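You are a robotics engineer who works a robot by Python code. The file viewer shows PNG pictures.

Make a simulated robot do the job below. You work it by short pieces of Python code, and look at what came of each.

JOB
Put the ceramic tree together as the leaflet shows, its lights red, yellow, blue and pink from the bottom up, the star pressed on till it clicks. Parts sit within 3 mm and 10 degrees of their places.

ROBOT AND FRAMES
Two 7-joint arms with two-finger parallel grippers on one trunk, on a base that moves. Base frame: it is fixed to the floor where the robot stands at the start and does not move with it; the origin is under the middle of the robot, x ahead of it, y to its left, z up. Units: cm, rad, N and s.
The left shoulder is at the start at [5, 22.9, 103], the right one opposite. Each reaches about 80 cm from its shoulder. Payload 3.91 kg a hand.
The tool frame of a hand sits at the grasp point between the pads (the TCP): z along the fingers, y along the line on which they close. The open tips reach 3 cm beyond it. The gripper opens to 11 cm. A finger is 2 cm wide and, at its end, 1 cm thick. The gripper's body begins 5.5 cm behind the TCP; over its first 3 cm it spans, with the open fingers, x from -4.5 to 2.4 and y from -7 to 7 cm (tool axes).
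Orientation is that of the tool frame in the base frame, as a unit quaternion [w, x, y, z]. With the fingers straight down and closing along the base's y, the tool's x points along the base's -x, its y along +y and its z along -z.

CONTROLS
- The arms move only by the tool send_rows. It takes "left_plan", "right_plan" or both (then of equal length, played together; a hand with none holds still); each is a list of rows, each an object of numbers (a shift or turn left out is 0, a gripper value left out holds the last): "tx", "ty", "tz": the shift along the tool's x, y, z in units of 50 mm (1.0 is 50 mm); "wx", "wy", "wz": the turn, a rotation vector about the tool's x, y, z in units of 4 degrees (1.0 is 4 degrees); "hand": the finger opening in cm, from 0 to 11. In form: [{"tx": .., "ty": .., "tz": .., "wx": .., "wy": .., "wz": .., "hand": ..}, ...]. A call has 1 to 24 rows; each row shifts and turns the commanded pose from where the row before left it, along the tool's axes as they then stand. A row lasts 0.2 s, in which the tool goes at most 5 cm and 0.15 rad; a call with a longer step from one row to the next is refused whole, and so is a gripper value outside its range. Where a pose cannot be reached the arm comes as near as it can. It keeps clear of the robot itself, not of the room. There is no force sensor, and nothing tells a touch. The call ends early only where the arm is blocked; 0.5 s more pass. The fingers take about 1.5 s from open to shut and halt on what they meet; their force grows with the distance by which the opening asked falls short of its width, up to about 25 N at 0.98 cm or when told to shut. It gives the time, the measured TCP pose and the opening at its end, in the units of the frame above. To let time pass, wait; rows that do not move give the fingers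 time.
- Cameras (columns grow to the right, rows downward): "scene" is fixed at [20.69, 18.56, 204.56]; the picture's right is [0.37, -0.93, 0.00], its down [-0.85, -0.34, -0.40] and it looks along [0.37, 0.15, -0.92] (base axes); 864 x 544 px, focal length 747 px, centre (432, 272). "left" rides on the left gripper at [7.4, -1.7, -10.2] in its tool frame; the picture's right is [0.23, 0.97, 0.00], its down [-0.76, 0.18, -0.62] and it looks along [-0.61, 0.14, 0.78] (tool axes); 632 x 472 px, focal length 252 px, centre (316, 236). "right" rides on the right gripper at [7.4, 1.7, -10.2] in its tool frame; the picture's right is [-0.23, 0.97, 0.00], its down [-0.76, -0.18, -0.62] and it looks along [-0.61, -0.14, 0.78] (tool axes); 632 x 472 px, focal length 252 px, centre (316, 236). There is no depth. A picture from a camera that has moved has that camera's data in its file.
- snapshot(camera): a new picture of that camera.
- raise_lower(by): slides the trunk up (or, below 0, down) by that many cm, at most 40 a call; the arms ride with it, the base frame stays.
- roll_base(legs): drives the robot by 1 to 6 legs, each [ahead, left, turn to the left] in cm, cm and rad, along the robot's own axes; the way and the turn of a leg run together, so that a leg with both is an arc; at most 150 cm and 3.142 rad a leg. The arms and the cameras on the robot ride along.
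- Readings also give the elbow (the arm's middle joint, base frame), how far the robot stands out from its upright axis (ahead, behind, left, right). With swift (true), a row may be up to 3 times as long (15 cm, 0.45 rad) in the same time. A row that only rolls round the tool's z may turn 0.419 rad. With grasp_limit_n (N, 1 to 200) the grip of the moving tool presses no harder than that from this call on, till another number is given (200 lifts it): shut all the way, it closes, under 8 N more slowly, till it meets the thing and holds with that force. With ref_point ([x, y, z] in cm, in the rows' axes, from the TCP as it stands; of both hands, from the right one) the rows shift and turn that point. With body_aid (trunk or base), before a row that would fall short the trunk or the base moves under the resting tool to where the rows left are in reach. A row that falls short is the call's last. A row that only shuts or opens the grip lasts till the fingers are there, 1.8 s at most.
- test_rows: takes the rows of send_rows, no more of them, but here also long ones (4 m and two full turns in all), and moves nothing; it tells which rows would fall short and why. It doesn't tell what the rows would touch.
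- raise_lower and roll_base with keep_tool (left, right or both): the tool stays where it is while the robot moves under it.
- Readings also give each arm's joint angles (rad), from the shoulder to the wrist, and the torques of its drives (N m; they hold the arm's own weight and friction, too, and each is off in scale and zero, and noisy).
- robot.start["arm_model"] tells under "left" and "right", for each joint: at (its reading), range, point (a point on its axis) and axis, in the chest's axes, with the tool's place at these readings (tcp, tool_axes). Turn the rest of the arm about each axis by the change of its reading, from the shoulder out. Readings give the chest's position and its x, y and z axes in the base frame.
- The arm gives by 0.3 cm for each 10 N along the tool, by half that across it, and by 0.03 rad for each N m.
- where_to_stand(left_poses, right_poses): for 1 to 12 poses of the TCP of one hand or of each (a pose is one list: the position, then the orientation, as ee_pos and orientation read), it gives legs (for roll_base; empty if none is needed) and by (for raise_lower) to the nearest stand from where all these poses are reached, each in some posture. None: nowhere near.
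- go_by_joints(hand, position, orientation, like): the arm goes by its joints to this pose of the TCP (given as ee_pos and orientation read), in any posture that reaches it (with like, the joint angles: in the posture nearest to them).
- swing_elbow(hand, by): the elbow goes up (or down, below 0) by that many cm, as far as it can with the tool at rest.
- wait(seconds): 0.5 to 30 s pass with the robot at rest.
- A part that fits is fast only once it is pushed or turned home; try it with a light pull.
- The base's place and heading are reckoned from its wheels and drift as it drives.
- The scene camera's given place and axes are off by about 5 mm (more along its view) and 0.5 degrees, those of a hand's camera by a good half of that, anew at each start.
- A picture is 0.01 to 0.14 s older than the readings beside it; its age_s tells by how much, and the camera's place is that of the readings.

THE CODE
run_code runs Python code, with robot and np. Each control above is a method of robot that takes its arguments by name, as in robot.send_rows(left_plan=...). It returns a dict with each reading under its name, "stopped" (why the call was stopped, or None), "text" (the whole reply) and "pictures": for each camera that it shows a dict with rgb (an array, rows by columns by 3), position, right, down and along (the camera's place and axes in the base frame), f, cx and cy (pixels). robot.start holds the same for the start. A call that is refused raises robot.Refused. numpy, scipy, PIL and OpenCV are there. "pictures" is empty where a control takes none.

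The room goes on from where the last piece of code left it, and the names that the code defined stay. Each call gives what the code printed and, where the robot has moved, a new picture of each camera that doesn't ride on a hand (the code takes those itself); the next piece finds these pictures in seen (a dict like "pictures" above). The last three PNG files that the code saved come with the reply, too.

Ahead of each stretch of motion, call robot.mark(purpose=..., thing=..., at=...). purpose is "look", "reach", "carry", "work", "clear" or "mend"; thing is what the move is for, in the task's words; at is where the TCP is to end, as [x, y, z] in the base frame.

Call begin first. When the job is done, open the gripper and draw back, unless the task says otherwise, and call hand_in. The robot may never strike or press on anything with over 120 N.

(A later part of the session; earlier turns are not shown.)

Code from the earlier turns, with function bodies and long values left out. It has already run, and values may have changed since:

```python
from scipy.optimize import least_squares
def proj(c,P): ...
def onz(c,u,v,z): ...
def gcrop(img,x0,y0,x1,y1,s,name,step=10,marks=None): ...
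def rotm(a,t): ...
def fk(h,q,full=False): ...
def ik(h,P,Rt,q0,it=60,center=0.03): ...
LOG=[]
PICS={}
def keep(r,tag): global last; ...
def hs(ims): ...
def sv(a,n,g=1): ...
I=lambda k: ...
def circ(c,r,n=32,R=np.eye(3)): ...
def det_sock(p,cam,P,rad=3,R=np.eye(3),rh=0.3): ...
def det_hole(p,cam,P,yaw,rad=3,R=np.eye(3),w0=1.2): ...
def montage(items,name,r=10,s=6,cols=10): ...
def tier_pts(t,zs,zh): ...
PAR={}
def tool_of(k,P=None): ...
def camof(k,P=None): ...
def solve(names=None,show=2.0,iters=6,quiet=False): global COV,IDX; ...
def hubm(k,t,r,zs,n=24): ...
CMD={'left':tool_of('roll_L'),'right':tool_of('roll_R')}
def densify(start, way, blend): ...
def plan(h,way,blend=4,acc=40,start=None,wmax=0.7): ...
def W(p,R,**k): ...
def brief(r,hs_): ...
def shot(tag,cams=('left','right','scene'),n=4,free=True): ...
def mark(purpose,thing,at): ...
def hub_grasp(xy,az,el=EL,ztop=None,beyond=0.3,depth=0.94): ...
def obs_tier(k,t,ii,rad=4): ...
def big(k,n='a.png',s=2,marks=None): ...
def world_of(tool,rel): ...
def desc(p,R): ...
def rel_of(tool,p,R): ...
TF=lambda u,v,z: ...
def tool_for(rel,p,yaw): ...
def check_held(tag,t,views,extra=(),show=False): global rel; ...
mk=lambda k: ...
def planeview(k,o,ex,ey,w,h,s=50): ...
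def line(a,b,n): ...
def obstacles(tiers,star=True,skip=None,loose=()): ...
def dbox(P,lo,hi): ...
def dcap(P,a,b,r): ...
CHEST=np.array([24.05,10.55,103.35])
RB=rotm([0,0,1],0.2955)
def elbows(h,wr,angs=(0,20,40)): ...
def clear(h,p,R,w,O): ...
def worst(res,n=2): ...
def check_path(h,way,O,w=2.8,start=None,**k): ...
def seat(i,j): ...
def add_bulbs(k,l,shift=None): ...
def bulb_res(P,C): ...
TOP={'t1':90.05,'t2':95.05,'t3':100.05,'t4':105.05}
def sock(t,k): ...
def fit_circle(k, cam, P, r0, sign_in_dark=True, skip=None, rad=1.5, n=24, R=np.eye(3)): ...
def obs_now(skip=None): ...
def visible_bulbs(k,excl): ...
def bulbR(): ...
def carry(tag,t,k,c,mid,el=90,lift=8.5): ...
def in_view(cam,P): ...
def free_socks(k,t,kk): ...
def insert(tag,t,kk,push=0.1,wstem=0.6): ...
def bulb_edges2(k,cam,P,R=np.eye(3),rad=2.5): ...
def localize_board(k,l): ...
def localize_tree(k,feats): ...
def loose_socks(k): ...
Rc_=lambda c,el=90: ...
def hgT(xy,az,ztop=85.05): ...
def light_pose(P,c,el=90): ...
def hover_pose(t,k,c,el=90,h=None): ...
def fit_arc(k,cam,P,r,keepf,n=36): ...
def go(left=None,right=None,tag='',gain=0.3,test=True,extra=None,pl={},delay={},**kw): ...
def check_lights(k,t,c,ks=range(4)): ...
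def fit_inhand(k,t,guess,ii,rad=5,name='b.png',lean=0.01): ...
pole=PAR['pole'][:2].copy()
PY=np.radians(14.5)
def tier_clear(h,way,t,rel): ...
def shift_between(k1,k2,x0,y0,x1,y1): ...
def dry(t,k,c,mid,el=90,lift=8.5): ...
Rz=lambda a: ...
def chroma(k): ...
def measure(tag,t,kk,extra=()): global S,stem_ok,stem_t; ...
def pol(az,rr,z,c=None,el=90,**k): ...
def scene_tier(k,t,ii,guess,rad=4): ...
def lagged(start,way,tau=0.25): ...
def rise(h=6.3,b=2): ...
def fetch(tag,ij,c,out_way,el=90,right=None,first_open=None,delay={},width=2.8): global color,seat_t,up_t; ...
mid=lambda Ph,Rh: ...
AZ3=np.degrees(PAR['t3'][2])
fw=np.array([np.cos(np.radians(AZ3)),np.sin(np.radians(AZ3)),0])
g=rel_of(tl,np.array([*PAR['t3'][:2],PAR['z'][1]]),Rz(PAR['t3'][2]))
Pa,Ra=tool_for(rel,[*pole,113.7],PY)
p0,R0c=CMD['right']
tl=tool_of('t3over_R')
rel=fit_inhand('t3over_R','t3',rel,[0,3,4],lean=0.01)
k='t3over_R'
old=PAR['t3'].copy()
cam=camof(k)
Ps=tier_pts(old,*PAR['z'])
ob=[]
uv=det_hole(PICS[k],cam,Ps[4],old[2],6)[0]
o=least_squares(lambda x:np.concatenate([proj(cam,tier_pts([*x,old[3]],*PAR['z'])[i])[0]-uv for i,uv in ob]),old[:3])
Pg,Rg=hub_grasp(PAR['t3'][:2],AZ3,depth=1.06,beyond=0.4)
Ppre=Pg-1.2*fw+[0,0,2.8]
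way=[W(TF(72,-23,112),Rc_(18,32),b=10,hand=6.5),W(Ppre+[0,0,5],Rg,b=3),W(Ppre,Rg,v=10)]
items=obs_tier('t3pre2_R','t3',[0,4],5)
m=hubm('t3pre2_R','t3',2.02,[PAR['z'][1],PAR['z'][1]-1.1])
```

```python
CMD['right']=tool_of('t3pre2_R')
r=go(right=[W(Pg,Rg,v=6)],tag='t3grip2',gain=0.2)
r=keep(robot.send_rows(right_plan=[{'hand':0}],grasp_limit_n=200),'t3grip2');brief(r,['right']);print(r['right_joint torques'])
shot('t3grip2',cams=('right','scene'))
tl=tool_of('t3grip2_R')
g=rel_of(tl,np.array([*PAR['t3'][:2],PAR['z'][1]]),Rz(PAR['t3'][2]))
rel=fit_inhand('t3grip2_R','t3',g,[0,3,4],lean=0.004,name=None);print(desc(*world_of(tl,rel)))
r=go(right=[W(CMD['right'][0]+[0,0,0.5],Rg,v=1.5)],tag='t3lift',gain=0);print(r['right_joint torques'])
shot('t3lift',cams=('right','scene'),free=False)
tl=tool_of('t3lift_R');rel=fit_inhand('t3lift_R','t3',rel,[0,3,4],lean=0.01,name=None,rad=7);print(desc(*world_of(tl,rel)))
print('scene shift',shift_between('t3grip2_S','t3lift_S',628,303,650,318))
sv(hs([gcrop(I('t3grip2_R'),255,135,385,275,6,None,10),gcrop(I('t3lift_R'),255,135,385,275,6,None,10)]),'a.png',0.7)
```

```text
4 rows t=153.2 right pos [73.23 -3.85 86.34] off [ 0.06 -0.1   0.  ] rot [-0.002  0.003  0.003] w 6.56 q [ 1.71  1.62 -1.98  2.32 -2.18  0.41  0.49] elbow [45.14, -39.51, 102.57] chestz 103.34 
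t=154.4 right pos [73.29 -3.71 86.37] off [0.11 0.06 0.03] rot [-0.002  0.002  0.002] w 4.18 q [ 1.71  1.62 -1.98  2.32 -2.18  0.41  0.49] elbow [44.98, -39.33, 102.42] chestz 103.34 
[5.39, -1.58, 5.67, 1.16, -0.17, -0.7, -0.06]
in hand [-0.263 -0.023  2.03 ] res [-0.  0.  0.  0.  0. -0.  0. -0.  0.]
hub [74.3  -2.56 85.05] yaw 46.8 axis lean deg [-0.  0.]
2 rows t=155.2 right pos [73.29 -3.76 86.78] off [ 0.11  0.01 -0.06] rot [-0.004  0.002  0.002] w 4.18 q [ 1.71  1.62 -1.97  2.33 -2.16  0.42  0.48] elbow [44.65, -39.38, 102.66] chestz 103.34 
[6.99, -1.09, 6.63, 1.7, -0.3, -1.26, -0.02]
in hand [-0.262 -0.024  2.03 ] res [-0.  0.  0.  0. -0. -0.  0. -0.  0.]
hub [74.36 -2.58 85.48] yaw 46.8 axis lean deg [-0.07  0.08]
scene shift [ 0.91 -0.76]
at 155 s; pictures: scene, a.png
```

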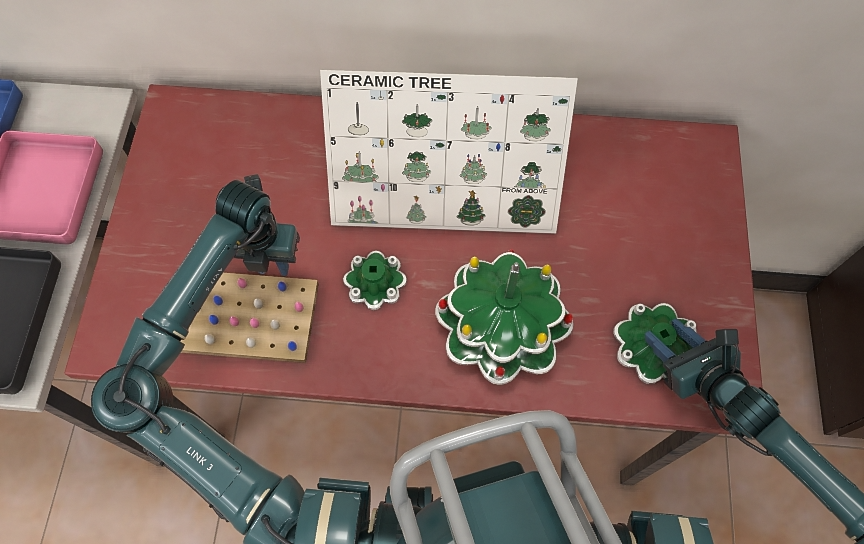

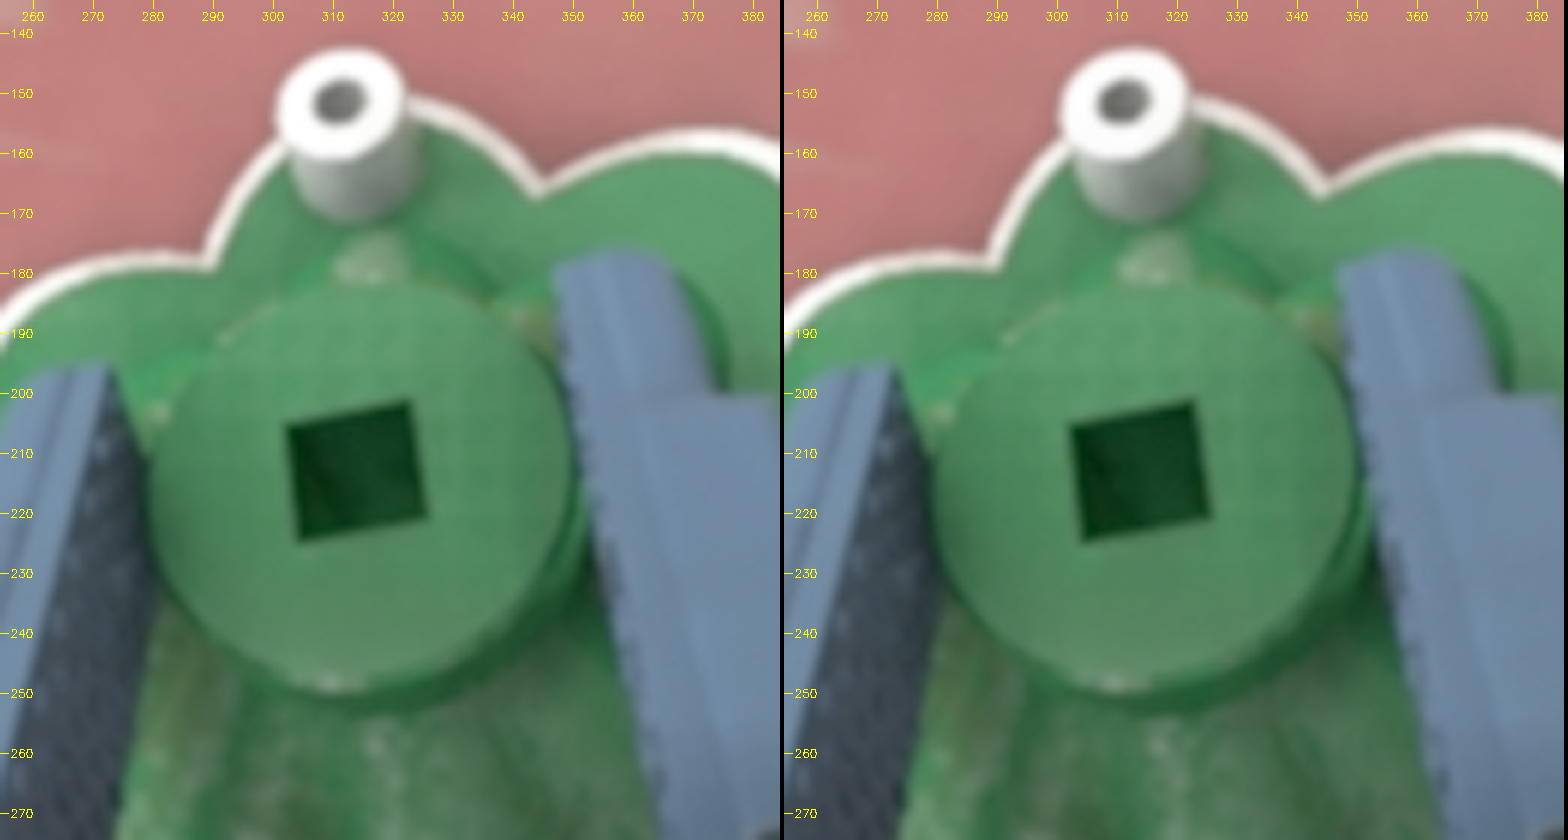

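```python
Pa,Ra=tool_for(rel,[*pole,113.7],PY)
p0,R0c=CMD['right']
way=[W(p0+[0,0,5.5],R0c,b=3,v=10),W(TF(72,-23,116),Rc_(15,32),b=11,v=20),W(Pa,Ra,v=16)]
tier_clear('right',way,'t3',rel)
mark('carry','third tier',Pa-[0,0,13.4])
r=go(right=way,tag='t3over2',gain=0,pl=dict(acc=20))
shot('t3over2',cams=('right','scene'),free=False)
_=big('t3over2_R')
if r['right_width']>4:
    cur=check_held('t3over2','t3',{'t3over2_R':[0,3,4],'t3over2_S':[0,1,3,4]},[],True)
```

```text
lowest underside near pole 108.7 leaflet 19.1
20 rows t=159.5 right pos [ 65.63  22.97 114.94] off [ 0.15 -0.05 -0.06] rot [-0.001 -0.001 -0.003] w 0.01 q [ 2.33  0.28 -1.55  1.9  -1.82  1.64  1.63] elbow [58.71, -9.75, 124.23] chestz 103.31
at 160 s; pictures: scene, a.png
```

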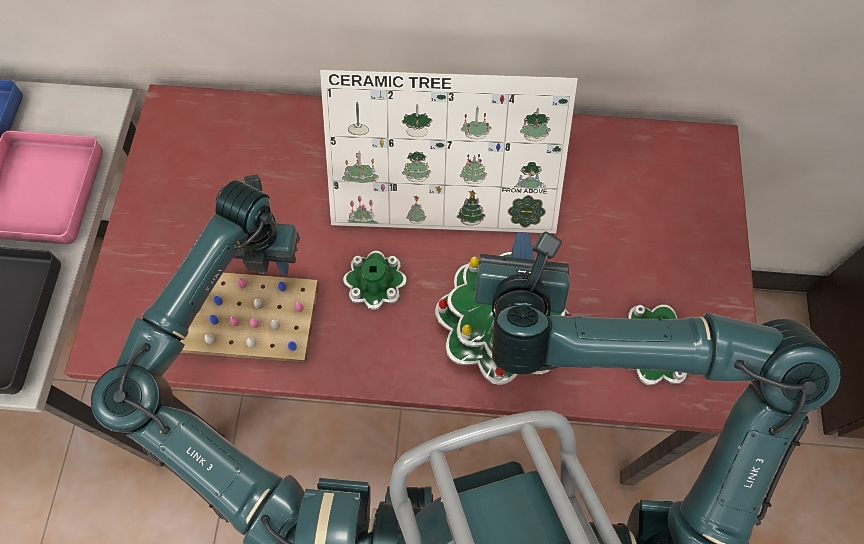

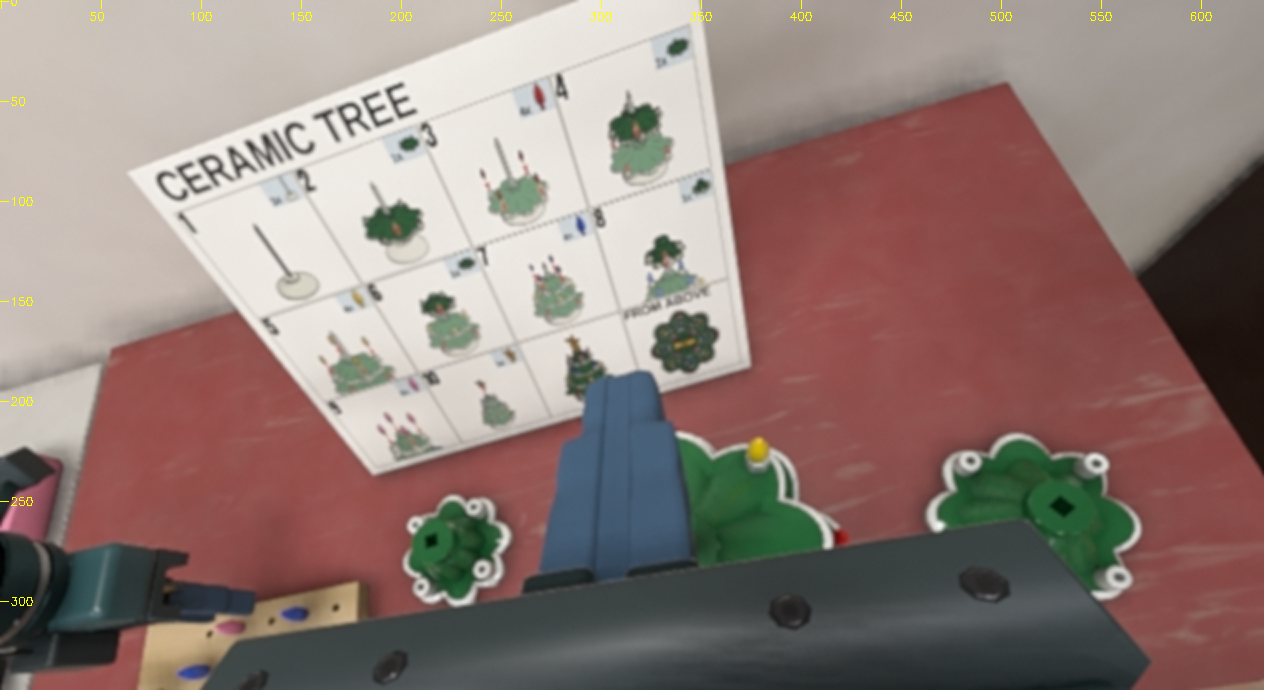

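```python
for a,b in (('t3pre_S','t3grip_S'),('t3grip_S','t3over_S'),('t3over_S','t3grip2_S'),('t3grip2_S','t3lift_S'),('t3grip2_S','t3over2_S')):
    print(a,b,shift_between(a,b,628,303,650,318),shift_between(a,b,652,303,676,316),shift_between(a,b,636,377,660,386))
rows,_,Pn=plan('right',way,start=(p0,R0c),acc=20)
for r_ in rows[:9]:print(r_)
print(last['text'])
# joint path by my model
q=np.array(LOG[-2][1]['right_joint angles']);print(LOG[-2][0],q)
pos,Rr,_=densify((p0,R0c),way,4)
for i in range(0,300,15):
    P=RB.T@(pos[i]-CHEST);Rt=RB.T@Rr[i].as_matrix();q,e,m=ik('right',P,Rt,q,it=15,center=0)
    _,_,pts,axs=fk('right',q,True);J=np.vstack([np.cross(axs,P-pts).T/30,axs.T]);print(round(pos[i][2],1),q.round(2),round(e,2),np.linalg.svd(J)[1][-1].round(3))
sv(hs([gcrop(I(k),605,295,710,392,7,None) for k in ('t3over_S','t3over2_S')]),'b.png')
sv(hs([gcrop(I(k),455,205,580,305,6,None) for k in ('t3over_R','t3over2_R')]),'a.png')
```

```text
t3pre_S t3grip_S [-0.15  0.04] [-0.23  0.05] [-0.    0.03]
t3grip_S t3over_S [ 0.02 -0.01] [ 0.03 -0.02] [0.04 0.  ]
t3over_S t3grip2_S [0. 0.] [0.01 0.01] [-0.03  0.05]
t3grip2_S t3lift_S [ 0.91 -0.76] [ 0.95 -0.85] [ 0.1  -0.25]
t3grip2_S t3over2_S [0.84 0.48] [0.69 0.51] [1.17 0.56]
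{'tx': 0.06587, 'ty': 0.0, 'tz': -0.04116, 'wx': 0.0, 'wy': 0.0, 'wz': 0.0}
{'tx': 0.19709, 'ty': 0.0, 'tz': -0.12316, 'wx': 0.0, 'wy': 0.0, 'wz': 0.0}
{'tx': 0.31533, 'ty': -8e-05, 'tz': -0.19558, 'wx': -0.00513, 'wy': 0.0, 'wz': 0.0032}
{'tx': 0.34331, 'ty': -0.00125, 'tz': -0.19264, 'wx': -0.07698, 'wy': -0.0, 'wz': 0.0481}
{'tx': 0.41902, 'ty': -0.00374, 'tz': -0.2021, 'wx': -0.21021, 'wy': -0.0, 'wz': 0.13136}
{'tx': 0.57065, 'ty': -0.00882, 'tz': -0.24267, 'wx': -0.4015, 'wy': 0.0, 'wz': 0.25089}
{'tx': 0.70082, 'ty': -0.01487, 'tz': -0.29737, 'wx': -0.49717, 'wy': 0.0, 'wz': 0.31066}
{'tx': 0.72436, 'ty': -0.02045, 'tz': -0.30812, 'wx': -0.51417, 'wy': -0.0, 'wz': 0.32129}
{'tx': 0.72454, 'ty': -0.11093, 'tz': -0.28254, 'wx': -0.57055, 'wy': -0.00076, 'wz': 0.35686}
clock: 159.5
left_ee_pos: [59.03, 62.33, 92.37]
left_orientation: [0.002, 0.99, 0.144, 0.001]
left_width: 2.77
left_joint angles: [1.855, 1.094, -1.712, 1.515, -1.445, 1.688, 0.412]
left_joint torques: [11.16, -2.83, 5.35, 0.29, -0.01, -0.02, -0.02]
left_elbow: [29.42, 63.95, 107.81]
right_ee_pos: [65.63, 22.97, 114.94]
right_orientation: [-0.061, 0.868, 0.111, 0.48]
right_width: 0.01
right_joint angles: [2.328, 0.281, -1.552, 1.895, -1.815, 1.635, 1.63]
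right_joint torques: [10.26, 1.48, 5.02, -3.88, -0.84, 0.13, -0.11]
right_elbow: [58.71, -9.75, 124.23]
right joints allow a turn about the tool's z of: [1.396, -4.538]
trunk travel left (down, up): [-25.3, 25.0]
robot x, y, heading: [24.26, 10.61, 0.295]
stands out: [58.5, 29.5, 55.6, 34.5]
chest position: [24.17, 10.59, 103.31]
chest axes: [[0.9566, 0.2915, 0.0], [-0.2915, 0.9566, 0.0], [0.0, 0.0, 1.0]]
t3lift [ 1.712  1.625 -1.969  2.325 -2.164  0.421  0.482]
86.8 [ 1.71  1.62 -1.97  2.32 -2.17  0.42  0.49] 0.0 0.14
88.2 [ 1.74  1.63 -1.93  2.33 -2.09  0.46  0.44] 0.0 0.152
89.6 [ 1.76  1.64 -1.9   2.34 -2.01  0.5   0.4 ] 0.0 0.165
91.0 [ 1.79  1.64 -1.87  2.35 -1.96  0.54  0.37] 0.0 0.179
92.4 [ 1.81  1.64 -1.84  2.35 -1.91  0.58  0.37] 0.0 0.193
93.8 [ 1.84  1.63 -1.81  2.35 -1.88  0.62  0.38] 0.0 0.207
95.1 [ 1.86  1.62 -1.78  2.35 -1.86  0.67  0.4 ] 0.0 0.222
96.5 [ 1.89  1.61 -1.75  2.35 -1.84  0.71  0.43] 0.0 0.237
97.9 [ 1.91  1.59 -1.72  2.35 -1.83  0.76  0.45] 0.0 0.251
99.2 [ 1.94  1.57 -1.7   2.34 -1.81  0.8   0.48] 0.0 0.266
100.6 [ 1.97  1.55 -1.67  2.33 -1.79  0.84  0.5 ] 0.0 0.281
102.0 [ 1.99  1.52 -1.65  2.32 -1.77  0.88  0.53] 0.0 0.296
103.3 [ 2.01  1.5  -1.63  2.31 -1.75  0.92  0.55] 0.0 0.31
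104.7 [ 2.04  1.47 -1.6   2.29 -1.74  0.96  0.57] 0.0 0.325
106.1 [ 2.06  1.44 -1.58  2.27 -1.72  1.    0.59] 0.0 0.339
107.3 [ 2.08  1.41 -1.57  2.25 -1.71  1.04  0.61] 0.0 0.353
108.5 [ 2.11  1.38 -1.55  2.23 -1.71  1.07  0.64] 0.0 0.365
109.6 [ 2.12  1.35 -1.54  2.22 -1.7   1.11  0.66] 0.0 0.377
110.6 [ 2.14  1.31 -1.53  2.2  -1.7   1.14  0.7 ] 0.0 0.387
111.5 [ 2.16  1.28 -1.52  2.19 -1.7   1.17  0.73] 0.0 0.397
at 160 s; pictures: b.png, a.png
```

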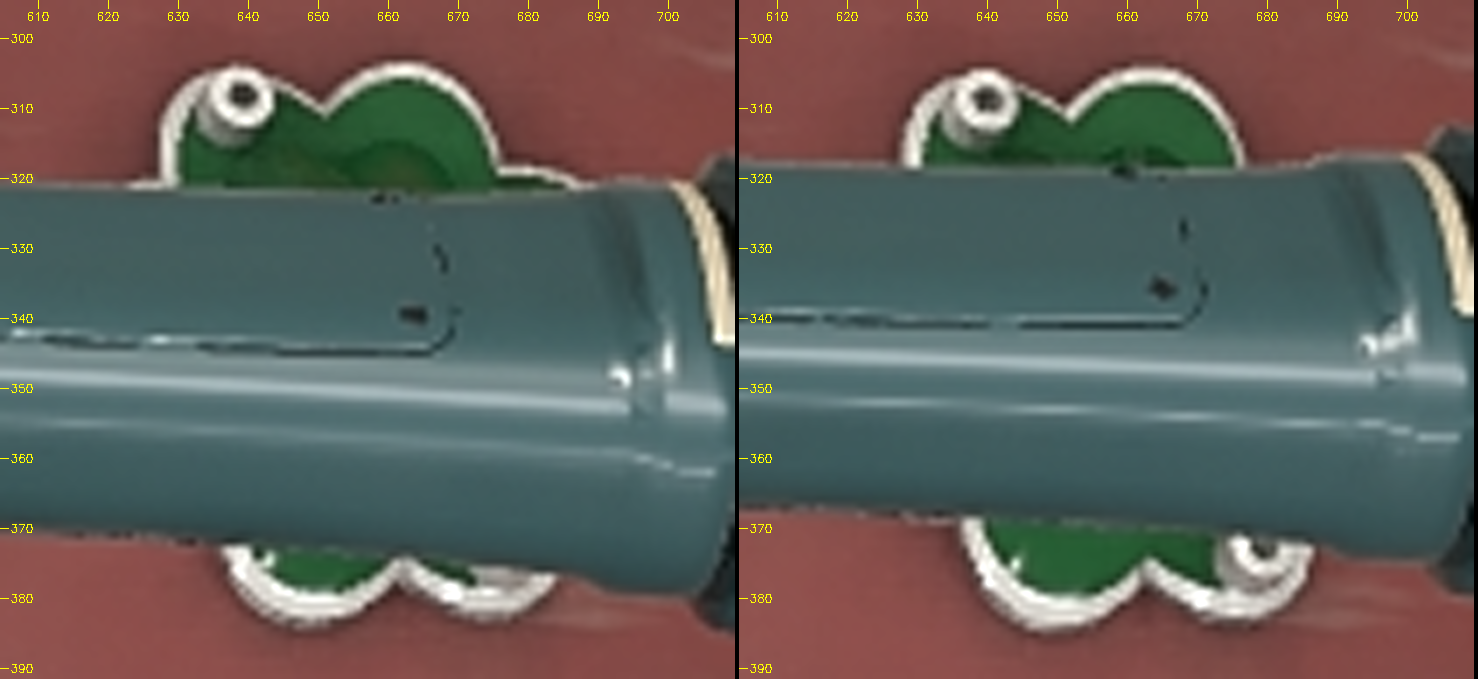

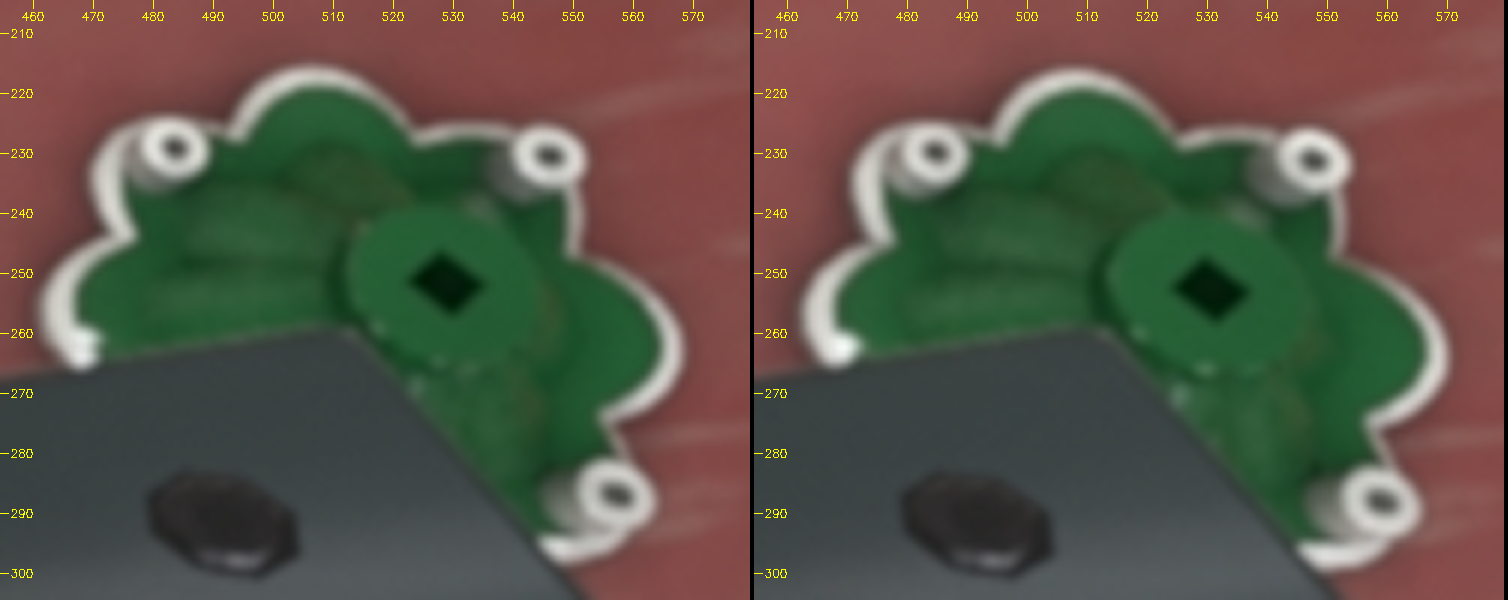

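```python
cam=camof('t3grip2_S');dxy=onz(cam,650.9,340.5,82)-onz(cam,650,340,82);print(dxy)
t3now=PAR['t3'][:2]+dxy[:2]+[0,0.02]
CMD['right']=(0.5*(CMD['right'][0]+np.array(last['right_ee_pos'])),CMD['right'][1])
Pg,Rg=hub_grasp(t3now,AZ3,depth=1.06,beyond=0.4);Ppre=Pg-1.2*fw+[0,0,2.8]
way=[W(TF(72,-23,112),Rc_(18,32),b=10,hand=6.5),W(Ppre+[0,0,5],Rg,b=3),W(Ppre,Rg,v=10)]
mark('mend','third tier (slipped from the grip)',Pg)
r=go(right=way,tag='t3pre3')
shot('t3pre3',cams=('right','scene'))
TOP['t3']=PAR['z'][1]
cam=camof('t3pre3_S');Ps=tier_pts([*t3now,*PAR['t3'][2:]],*PAR['z'])
ob=[(i,det_sock(PICS['t3pre3_S'],cam,Ps[i],2)[0]) for i in (0,1)]+[(4,det_hole(PICS['t3pre3_S'],cam,Ps[4],PAR['t3'][2],2)[0])]
o=least_squares(lambda x:np.concatenate([proj(cam,tier_pts([*x,PAR['t3'][3]],*PAR['z'])[i])[0]-uv for i,uv in ob]),[*t3now,PAR['t3'][2]]);print(t3now,o.x,np.degrees(o.x[2]),o.fun.round(1))
TOP['t3']=100.3;T3=o.x
cam=camof('t3pre3_R');Ps=tier_pts([*T3,PAR['t3'][3]],*PAR['z'])
uv=det_hole(PICS['t3pre3_R'],cam,Ps[4],T3[2],5)[0];hub_seen=onz(cam,*uv,PAR['z'][1]);print('hub by hand camera',hub_seen)
sv(gcrop(I('t3pre3_R'),240,150,400,290,6,None,10,proj(cam,np.vstack([Ps,circ(Ps[4],2.05,24)]))),'a.png',0.8)
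```

```text
[-0.03  -0.168  0.   ]
15 rows t=162.9 right pos [72.27 -4.78 89.25] off [-0.05 -0.01  0.11] rot [ 0.007 -0.003 -0.009] w 6.51 q [ 1.68  1.7  -1.83  2.37 -1.99  0.48  0.36] elbow [42.58, -40.24, 102.6] chestz 103.19 
[74.229 -2.739] [74.183 -2.748  0.82 ] 46.95883333061338 [ 0.1  0.  -0.   0.1 -0.  -0.1]
hub by hand camera [74.249 -2.747 85.071]
at 163 s; pictures: scene, a.png
```

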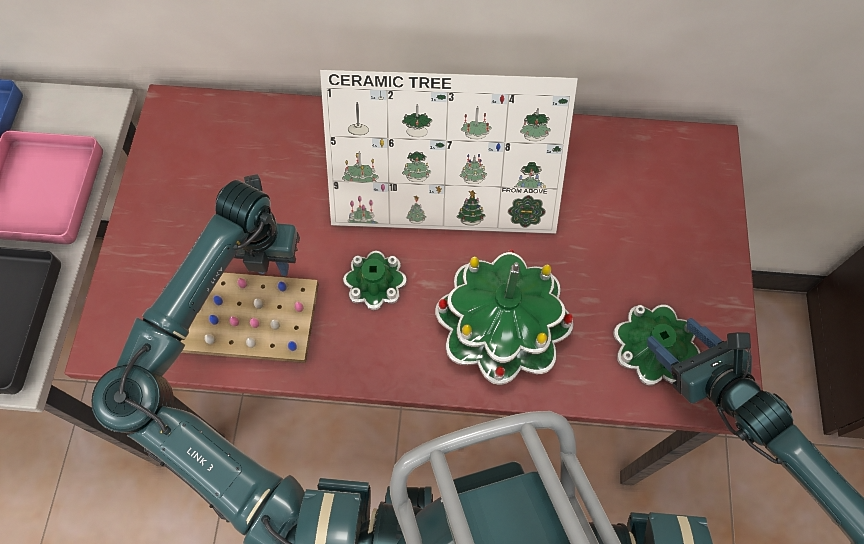

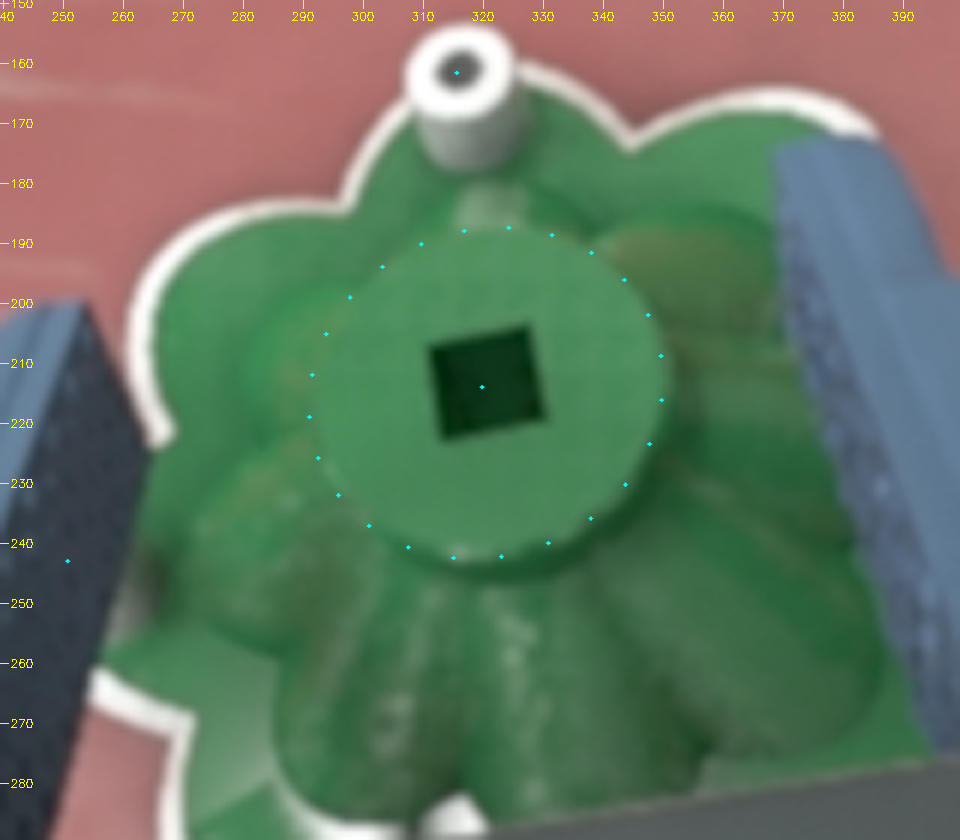

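```python
import inspect
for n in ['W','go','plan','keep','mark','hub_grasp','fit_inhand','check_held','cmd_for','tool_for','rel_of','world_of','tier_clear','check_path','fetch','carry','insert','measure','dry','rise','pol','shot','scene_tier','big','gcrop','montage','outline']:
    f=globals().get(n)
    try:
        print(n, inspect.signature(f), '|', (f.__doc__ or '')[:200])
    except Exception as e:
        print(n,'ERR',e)
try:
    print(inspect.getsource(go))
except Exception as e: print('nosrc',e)
print(CMD)
print(T3, hub_seen, AZ3)
print({k:(v if not isinstance(v,dict) else '...') for k,v in last.items() if k not in ('text','pictures')} if isinstance(last,dict) else type(last))
big('t3pre3_R','a.png')
```

```text
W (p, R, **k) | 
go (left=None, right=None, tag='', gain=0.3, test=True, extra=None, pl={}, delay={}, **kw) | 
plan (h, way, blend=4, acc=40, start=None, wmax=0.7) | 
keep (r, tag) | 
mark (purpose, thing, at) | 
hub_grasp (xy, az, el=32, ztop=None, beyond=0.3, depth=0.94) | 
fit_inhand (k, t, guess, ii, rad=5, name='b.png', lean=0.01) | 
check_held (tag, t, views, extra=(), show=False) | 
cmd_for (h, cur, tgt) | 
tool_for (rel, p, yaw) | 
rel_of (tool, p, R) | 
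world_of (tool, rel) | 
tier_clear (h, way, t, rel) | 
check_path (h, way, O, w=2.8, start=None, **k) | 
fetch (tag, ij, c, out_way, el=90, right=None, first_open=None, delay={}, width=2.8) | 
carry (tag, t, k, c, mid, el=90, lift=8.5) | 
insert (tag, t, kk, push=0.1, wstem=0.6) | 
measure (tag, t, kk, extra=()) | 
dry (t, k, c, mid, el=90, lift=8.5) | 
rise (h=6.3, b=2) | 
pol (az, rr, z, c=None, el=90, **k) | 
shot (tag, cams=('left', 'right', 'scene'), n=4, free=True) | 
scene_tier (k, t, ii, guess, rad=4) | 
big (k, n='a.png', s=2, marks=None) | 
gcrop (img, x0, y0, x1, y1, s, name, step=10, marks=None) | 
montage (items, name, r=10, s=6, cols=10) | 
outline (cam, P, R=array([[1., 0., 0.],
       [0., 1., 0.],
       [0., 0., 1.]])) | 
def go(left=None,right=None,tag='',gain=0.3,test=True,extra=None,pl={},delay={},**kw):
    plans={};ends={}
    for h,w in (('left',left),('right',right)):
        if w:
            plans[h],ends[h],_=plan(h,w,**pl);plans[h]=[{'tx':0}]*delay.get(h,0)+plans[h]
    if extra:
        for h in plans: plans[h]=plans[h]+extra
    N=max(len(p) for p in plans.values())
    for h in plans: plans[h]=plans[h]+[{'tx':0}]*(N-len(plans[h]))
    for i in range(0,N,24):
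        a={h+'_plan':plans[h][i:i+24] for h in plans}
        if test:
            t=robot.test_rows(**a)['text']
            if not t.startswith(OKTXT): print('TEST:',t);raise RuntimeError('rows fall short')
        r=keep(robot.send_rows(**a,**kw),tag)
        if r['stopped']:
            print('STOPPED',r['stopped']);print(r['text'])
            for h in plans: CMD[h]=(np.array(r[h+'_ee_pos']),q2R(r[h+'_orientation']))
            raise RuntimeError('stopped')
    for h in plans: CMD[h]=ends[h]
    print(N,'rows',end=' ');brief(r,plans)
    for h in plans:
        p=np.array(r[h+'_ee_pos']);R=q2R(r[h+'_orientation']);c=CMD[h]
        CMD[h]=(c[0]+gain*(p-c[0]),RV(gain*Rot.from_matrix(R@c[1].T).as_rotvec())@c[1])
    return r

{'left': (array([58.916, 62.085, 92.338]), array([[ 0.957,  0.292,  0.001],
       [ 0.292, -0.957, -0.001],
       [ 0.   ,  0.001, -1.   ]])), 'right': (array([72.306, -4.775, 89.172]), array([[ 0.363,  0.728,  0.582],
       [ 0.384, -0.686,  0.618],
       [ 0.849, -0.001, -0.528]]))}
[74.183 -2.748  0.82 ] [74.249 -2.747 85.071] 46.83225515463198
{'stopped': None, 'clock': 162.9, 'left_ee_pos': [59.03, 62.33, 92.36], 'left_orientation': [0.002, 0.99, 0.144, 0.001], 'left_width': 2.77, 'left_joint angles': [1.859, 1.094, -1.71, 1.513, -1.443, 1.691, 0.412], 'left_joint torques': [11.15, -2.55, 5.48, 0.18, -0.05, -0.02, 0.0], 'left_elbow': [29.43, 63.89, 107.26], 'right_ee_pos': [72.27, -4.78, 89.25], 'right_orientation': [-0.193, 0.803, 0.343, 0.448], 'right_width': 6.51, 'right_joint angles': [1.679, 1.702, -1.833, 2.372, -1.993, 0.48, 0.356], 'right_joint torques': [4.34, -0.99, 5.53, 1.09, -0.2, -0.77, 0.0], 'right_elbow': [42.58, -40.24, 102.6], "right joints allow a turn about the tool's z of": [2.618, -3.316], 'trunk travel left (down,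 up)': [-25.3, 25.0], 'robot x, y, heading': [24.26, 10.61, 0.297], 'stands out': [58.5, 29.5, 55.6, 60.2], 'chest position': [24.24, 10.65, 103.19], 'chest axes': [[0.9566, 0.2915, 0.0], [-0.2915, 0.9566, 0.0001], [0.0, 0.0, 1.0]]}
at 163 s; pictures: a.png
```

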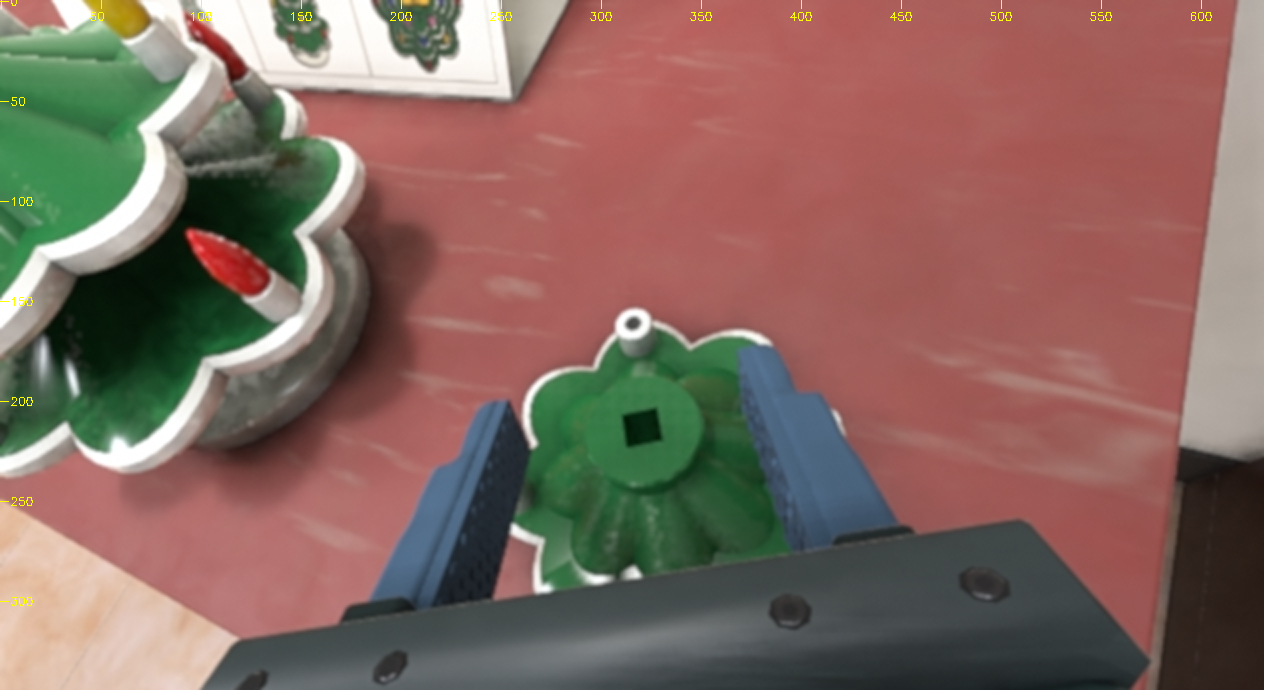

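```python
def Jof(h,q):
    p,R,pts,axs=fk(h,q,True);return np.vstack([np.cross(axs,p-pts).T/30,axs.T])
q=np.array([1.712, 1.625, -1.969, 2.325, -2.164, 0.421, 0.482]);ch=np.array([24.19,10.59,103.34]);Rb=rotm([0,0,1],0.2958)
J=Jof('right',q);print('sv',np.linalg.svd(J)[1]);print('null',np.linalg.svd(J)[2][-1])
for nm,d in (('up',[0,0,1]),('fwd',[1,0,0]),('left',[0,1,0])):
    print(nm,(np.linalg.pinv(J)@np.r_[np.array(d)/30,0,0,0]).round(3))
print('yaw',(np.linalg.pinv(J)@np.r_[0,0,0,0,0,1.]).round(2))
for tag,r in LOG:
    if tag.startswith(('t1','t2')): print(tag,r['clock'],r['right_ee_pos'],r['right_width'],r['right_joint angles'],np.linalg.svd(Jof('right',r['right_joint angles']))[1][-1].round(2),'|',r['left_width'])
print(Rb.T@(np.array([74.2,-2.75,0])-0), TF(81,-24,0), TF(75,-23,116), rel)
```

```text
sv [2.631 2.386 1.374 0.651 0.477 0.14 ]
null [ 0.715  0.016 -0.694 -0.     0.037  0.036 -0.059]
up [ 0.016  0.009  0.025  0.009  0.063  0.027 -0.042]
fwd [ 0.003 -0.034  0.001 -0.031  0.005 -0.005  0.007]
left [ 0.004 -0.026 -0.009  0.017 -0.086  0.014  0.098]
yaw [-0.16  0.08  0.26 -0.49  3.06 -0.64 -3.5 ]
t1pre 12.4 [68.92, 2.71, 99.54] 10.99 [0.621, 1.374, -0.716, 1.993, -0.033, 0.857, -1.679] 0.29 | 6.5
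t1grip 14.7 [68.91, 2.71, 99.54] 10.99 [0.621, 1.374, -0.716, 1.993, -0.033, 0.857, -1.679] 0.29 | 4.32
t1lift 15.8 [68.95, 2.76, 99.54] 10.99 [0.621, 1.374, -0.716, 1.993, -0.033, 0.857, -1.679] 0.29 | 4.33
t1view 19.6 [68.94, 2.73, 99.53] 10.99 [0.634, 1.375, -0.731, 1.993, -0.028, 0.857, -1.684] 0.29 | 4.15
t1over 22.5 [68.94, 2.72, 99.52] 10.99 [0.634, 1.375, -0.731, 1.993, -0.028, 0.857, -1.686] 0.29 | 4.15
t1pin 23.7 [68.95, 2.73, 99.52] 10.99 [0.634, 1.375, -0.731, 1.993, -0.028, 0.857, -1.686] 0.29 | 4.15
t1sh 24.7 [68.95, 2.73, 99.52] 10.99 [0.634, 1.375, -0.731, 1.993, -0.028, 0.857, -1.686] 0.29 | 4.15
t1down 28.5 [68.93, 2.74, 99.53] 10.99 [0.634, 1.375, -0.731, 1.993, -0.028, 0.857, -1.686] 0.29 | 4.15
t2pre 78.4 [97.69, 4.6, 89.15] 6.53 [1.136, 0.625, -1.019, 1.454, -2.806, 1.225, 1.038] 0.46 | 2.78
t2grip 80.7 [99.78, 4.62, 86.31] 4.16 [1.14, 0.592, -1.072, 1.328, -2.829, 1.119, 1.068] 0.43 | 2.78
t2over 84.9 [65.15, 23.15, 114.84] 4.16 [2.222, 0.26, -1.445, 1.899, -1.899, 1.754, 1.625] 0.53 | 2.78
t2pin 86.2 [65.49, 23.07, 112.31] 4.16 [2.18, 0.272, -1.475, 1.96, -1.941, 1.737, 1.67] 0.53 | 2.78
t2sh 87.3 [65.44, 23.0, 111.16] 4.16 [2.164, 0.274, -1.489, 1.984, -1.957, 1.737, 1.696] 0.54 | 2.78
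t2down 90.3 [65.53, 23.02, 96.5] 4.16 [1.944, 0.216, -1.752, 2.159, -2.253, 1.705, 1.993] 0.52 | 2.78
t2turn 137.2 [77.06, -6.62, 95.86] 6.46 [1.901, 1.632, -1.799, 2.185, -1.585, 0.651, 0.072] 0.23 | 1.41
[ 70.176 -24.26    0.   ] [84.477  0.84   0.   ] [ 78.447   0.034 116.   ] (array([-0.262, -0.024,  2.03 ]), array([[ 0.533,  0.002,  0.846],
       [ 0.004, -1.   , -0.   ],
       [ 0.846,  0.004, -0.533]]))
at 163 s; pictures: none, as the robot has not moved
```

```python
CMD['right']=tool_of('t3pre3_R')
Pg,Rg=hub_grasp(hub_seen[:2],AZ3,depth=1.06,beyond=0.4);print(Pg,CMD['right'][0])
mark('mend','tier 3',Pg)
go(right=[W(Pg,Rg,v=6)],tag='t3grip3')
r=keep(robot.send_rows(right_plan=[{'hand':0}],grasp_limit_n=200),'t3grip3');brief(r,['right'])
shot('t3grip3',cams=('right','scene'))
g=rel_of(tool_of('t3grip3_R'),np.array(hub_seen),rotm([0,0,1],T3[2]))
rel=fit_inhand('t3grip3_R','t3',g,[0,3,4],lean=0.004);print(g[0],desc(*world_of(tool_of('t3grip3_R'),rel)))
big('t3grip3_R','a.png')
```

```text
[73.163 -3.906 86.339] [72.283 -4.799 89.221]
4 rows t=164.0 right pos [73.14 -3.9  86.24] off [-0.02  0.01 -0.1 ] rot [-0.007  0.003  0.003] w 6.51 q [ 1.63  1.63 -1.89  2.33 -2.16  0.42  0.48] elbow [44.84, -39.48, 102.46] chestz 103.19 
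t=165.1 right pos [73.15 -3.91 86.23] off [-0.01 -0.01 -0.08] rot [-0.005  0.002  0.002] w 4.17 q [ 1.63  1.63 -1.89  2.33 -2.17  0.42  0.48] elbow [44.84, -39.48, 102.46] chestz 103.19 
in hand [-0.225 -0.019  2.056] res [ 0.1  0.1  0.1 -0.  -0.1 -0.1 -0.1 -0.2 -0.1]
[-0.153  0.004  2.006] hub [74.23 -2.73 84.98] yaw 47.1 axis lean deg [-0.01 -0.06]
at 165 s; pictures: scene, b.png, a.png
```

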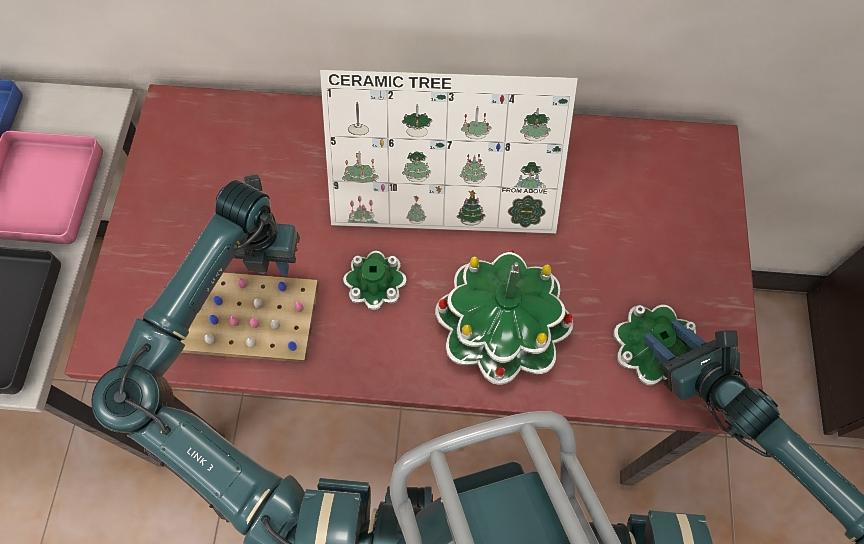

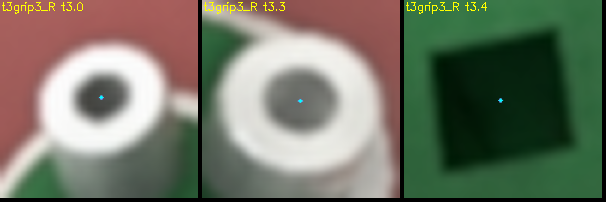

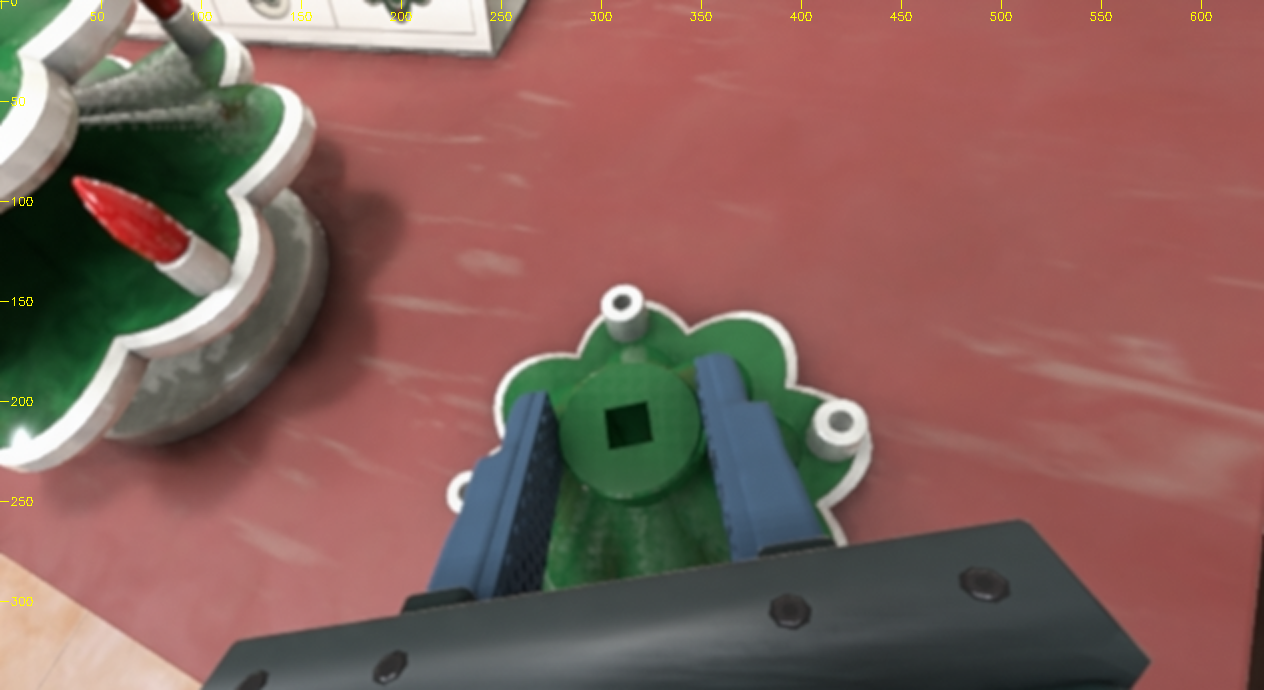

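```python
p,R=CMD['right'];hub0=world_of((p,R),rel)[0]
P1,R1=tool_for(rel,TF(79.5,-23.5,hub0[2]+1.3),np.radians(36))
way=[W(p+[0,0,1.1],R,v=3,b=0.4,hand=0),W(P1,R1,v=9)]
mark('carry','tier 3',tool_for(rel,[*pole,TOP['t3']],PY if PY<1 else np.radians(PY))[0])
print(PY)
go(right=way,tag='t3low',pl=dict(acc=15))
shot('t3low',cams=('right','scene'))
rel2=fit_inhand('t3low_R','t3',rel,[0,3,4],lean=0.02);print(desc(*world_of(tool_of('t3low_R'),rel2)),last['right_joint torques'])
big('t3low_R','a.png')
```

```text
0.2530727415391778
10 rows t=167.5 right pos [81.48 -0.04 87.55] off [-0.12  0.04 -0.07] rot [-0.004  0.005  0.003] w 4.17 q [ 1.69  1.3  -1.9   2.12 -2.45  0.58  0.99] elbow [53.79, -35.08, 103.92] chestz 103.44 
in hand [-0.224 -0.019  2.052] res [-0. -0. -0.  0.  0. -0.  0.  0.  0.]
hub [82.83  0.89 86.28] yaw 36.2 axis lean deg [0.2  0.22] [10.88, -1.0, 7.73, 0.66, -0.57, -0.75, -0.09]
at 167 s; pictures: scene, b.png, a.png
```

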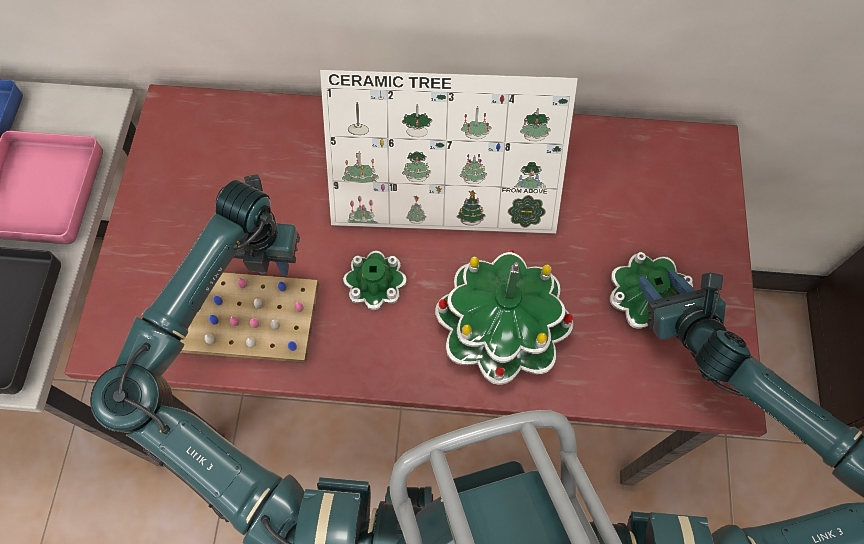

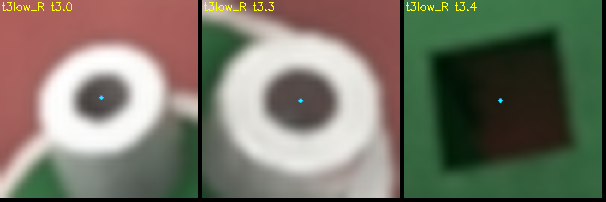

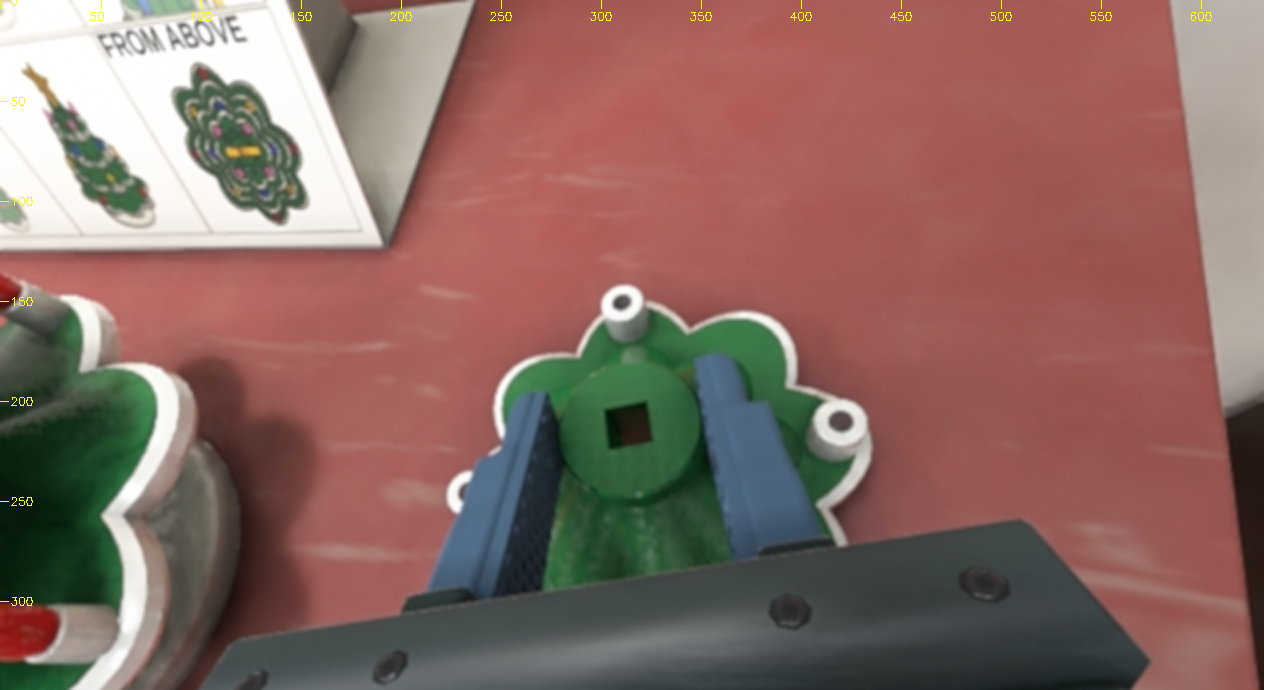

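```python
rel=rel2;p,R=CMD['right']
Pm,Rm_=tool_for(rel,TF(77,-21,116),np.radians(24));Pe,Re=tool_for(rel,[*pole,113.7],PY)
way=[W(p+[0,0,3],R,v=6,b=1.4,hand=0),W(Pm,Rm_,v=17,b=9),W(Pe,Re,v=17)]
tier_clear('right',way,'t3',rel)
pos,Rr,_=densify(CMD['right'],way,4);hub=pos+Rr.apply(rel[0])
for i in range(0,600,60): print(hub[i].round(1),np.linalg.norm(hub[i,:2]-pole).round(1))
rows=plan('right',way,acc=20)[0];print(len(rows),robot.test_rows(right_plan=rows[:24])['text'])
```

```text
lowest underside near pole 108.7 leaflet 12.5
[82.9  0.9 86.3] 27.6
[82.6  1.  91.8] 27.3
[81.9  1.4 97.2] 26.7
[ 81.3   1.7 102.7] 26.0
[ 80.7   2.1 108.1] 25.4
[ 79.6   3.3 112.3] 23.8
[ 77.8   5.8 114.6] 20.7
[ 75.4   9.7 115.2] 16.1
[ 72.6  14.3 114.7] 10.7
[ 69.8  18.9 114.2] 5.3
21 every row is in reach
at 167 s; pictures: scene
```

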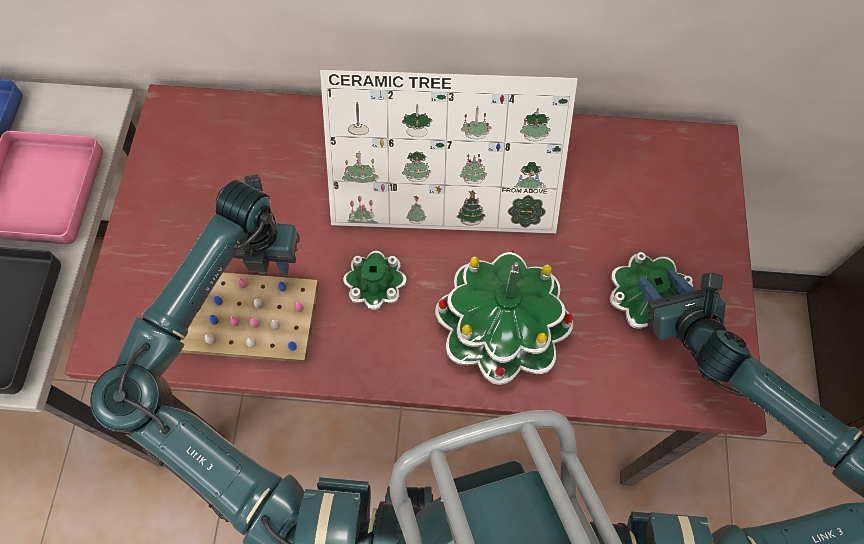

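```python
go(right=way,tag='t3over3',pl=dict(acc=20))
shot('t3over3',cams=('right','scene'))
print(last['right_joint torques'])
big('t3over3_R','a.png')
```

```text
21 rows t=172.0 right pos [ 65.4   23.1  114.79] off [-0.04  0.07 -0.2 ] rot [ 0.001  0.003 -0.001] w 4.17 q [ 2.39  0.28 -1.61  1.9  -1.77  1.58  1.65] elbow [57.65, -9.87, 125.4] chestz 103.47 
[10.56, 2.29, 5.59, -4.76, -1.26, 0.25, -0.04]
at 172 s; pictures: scene, a.png
```

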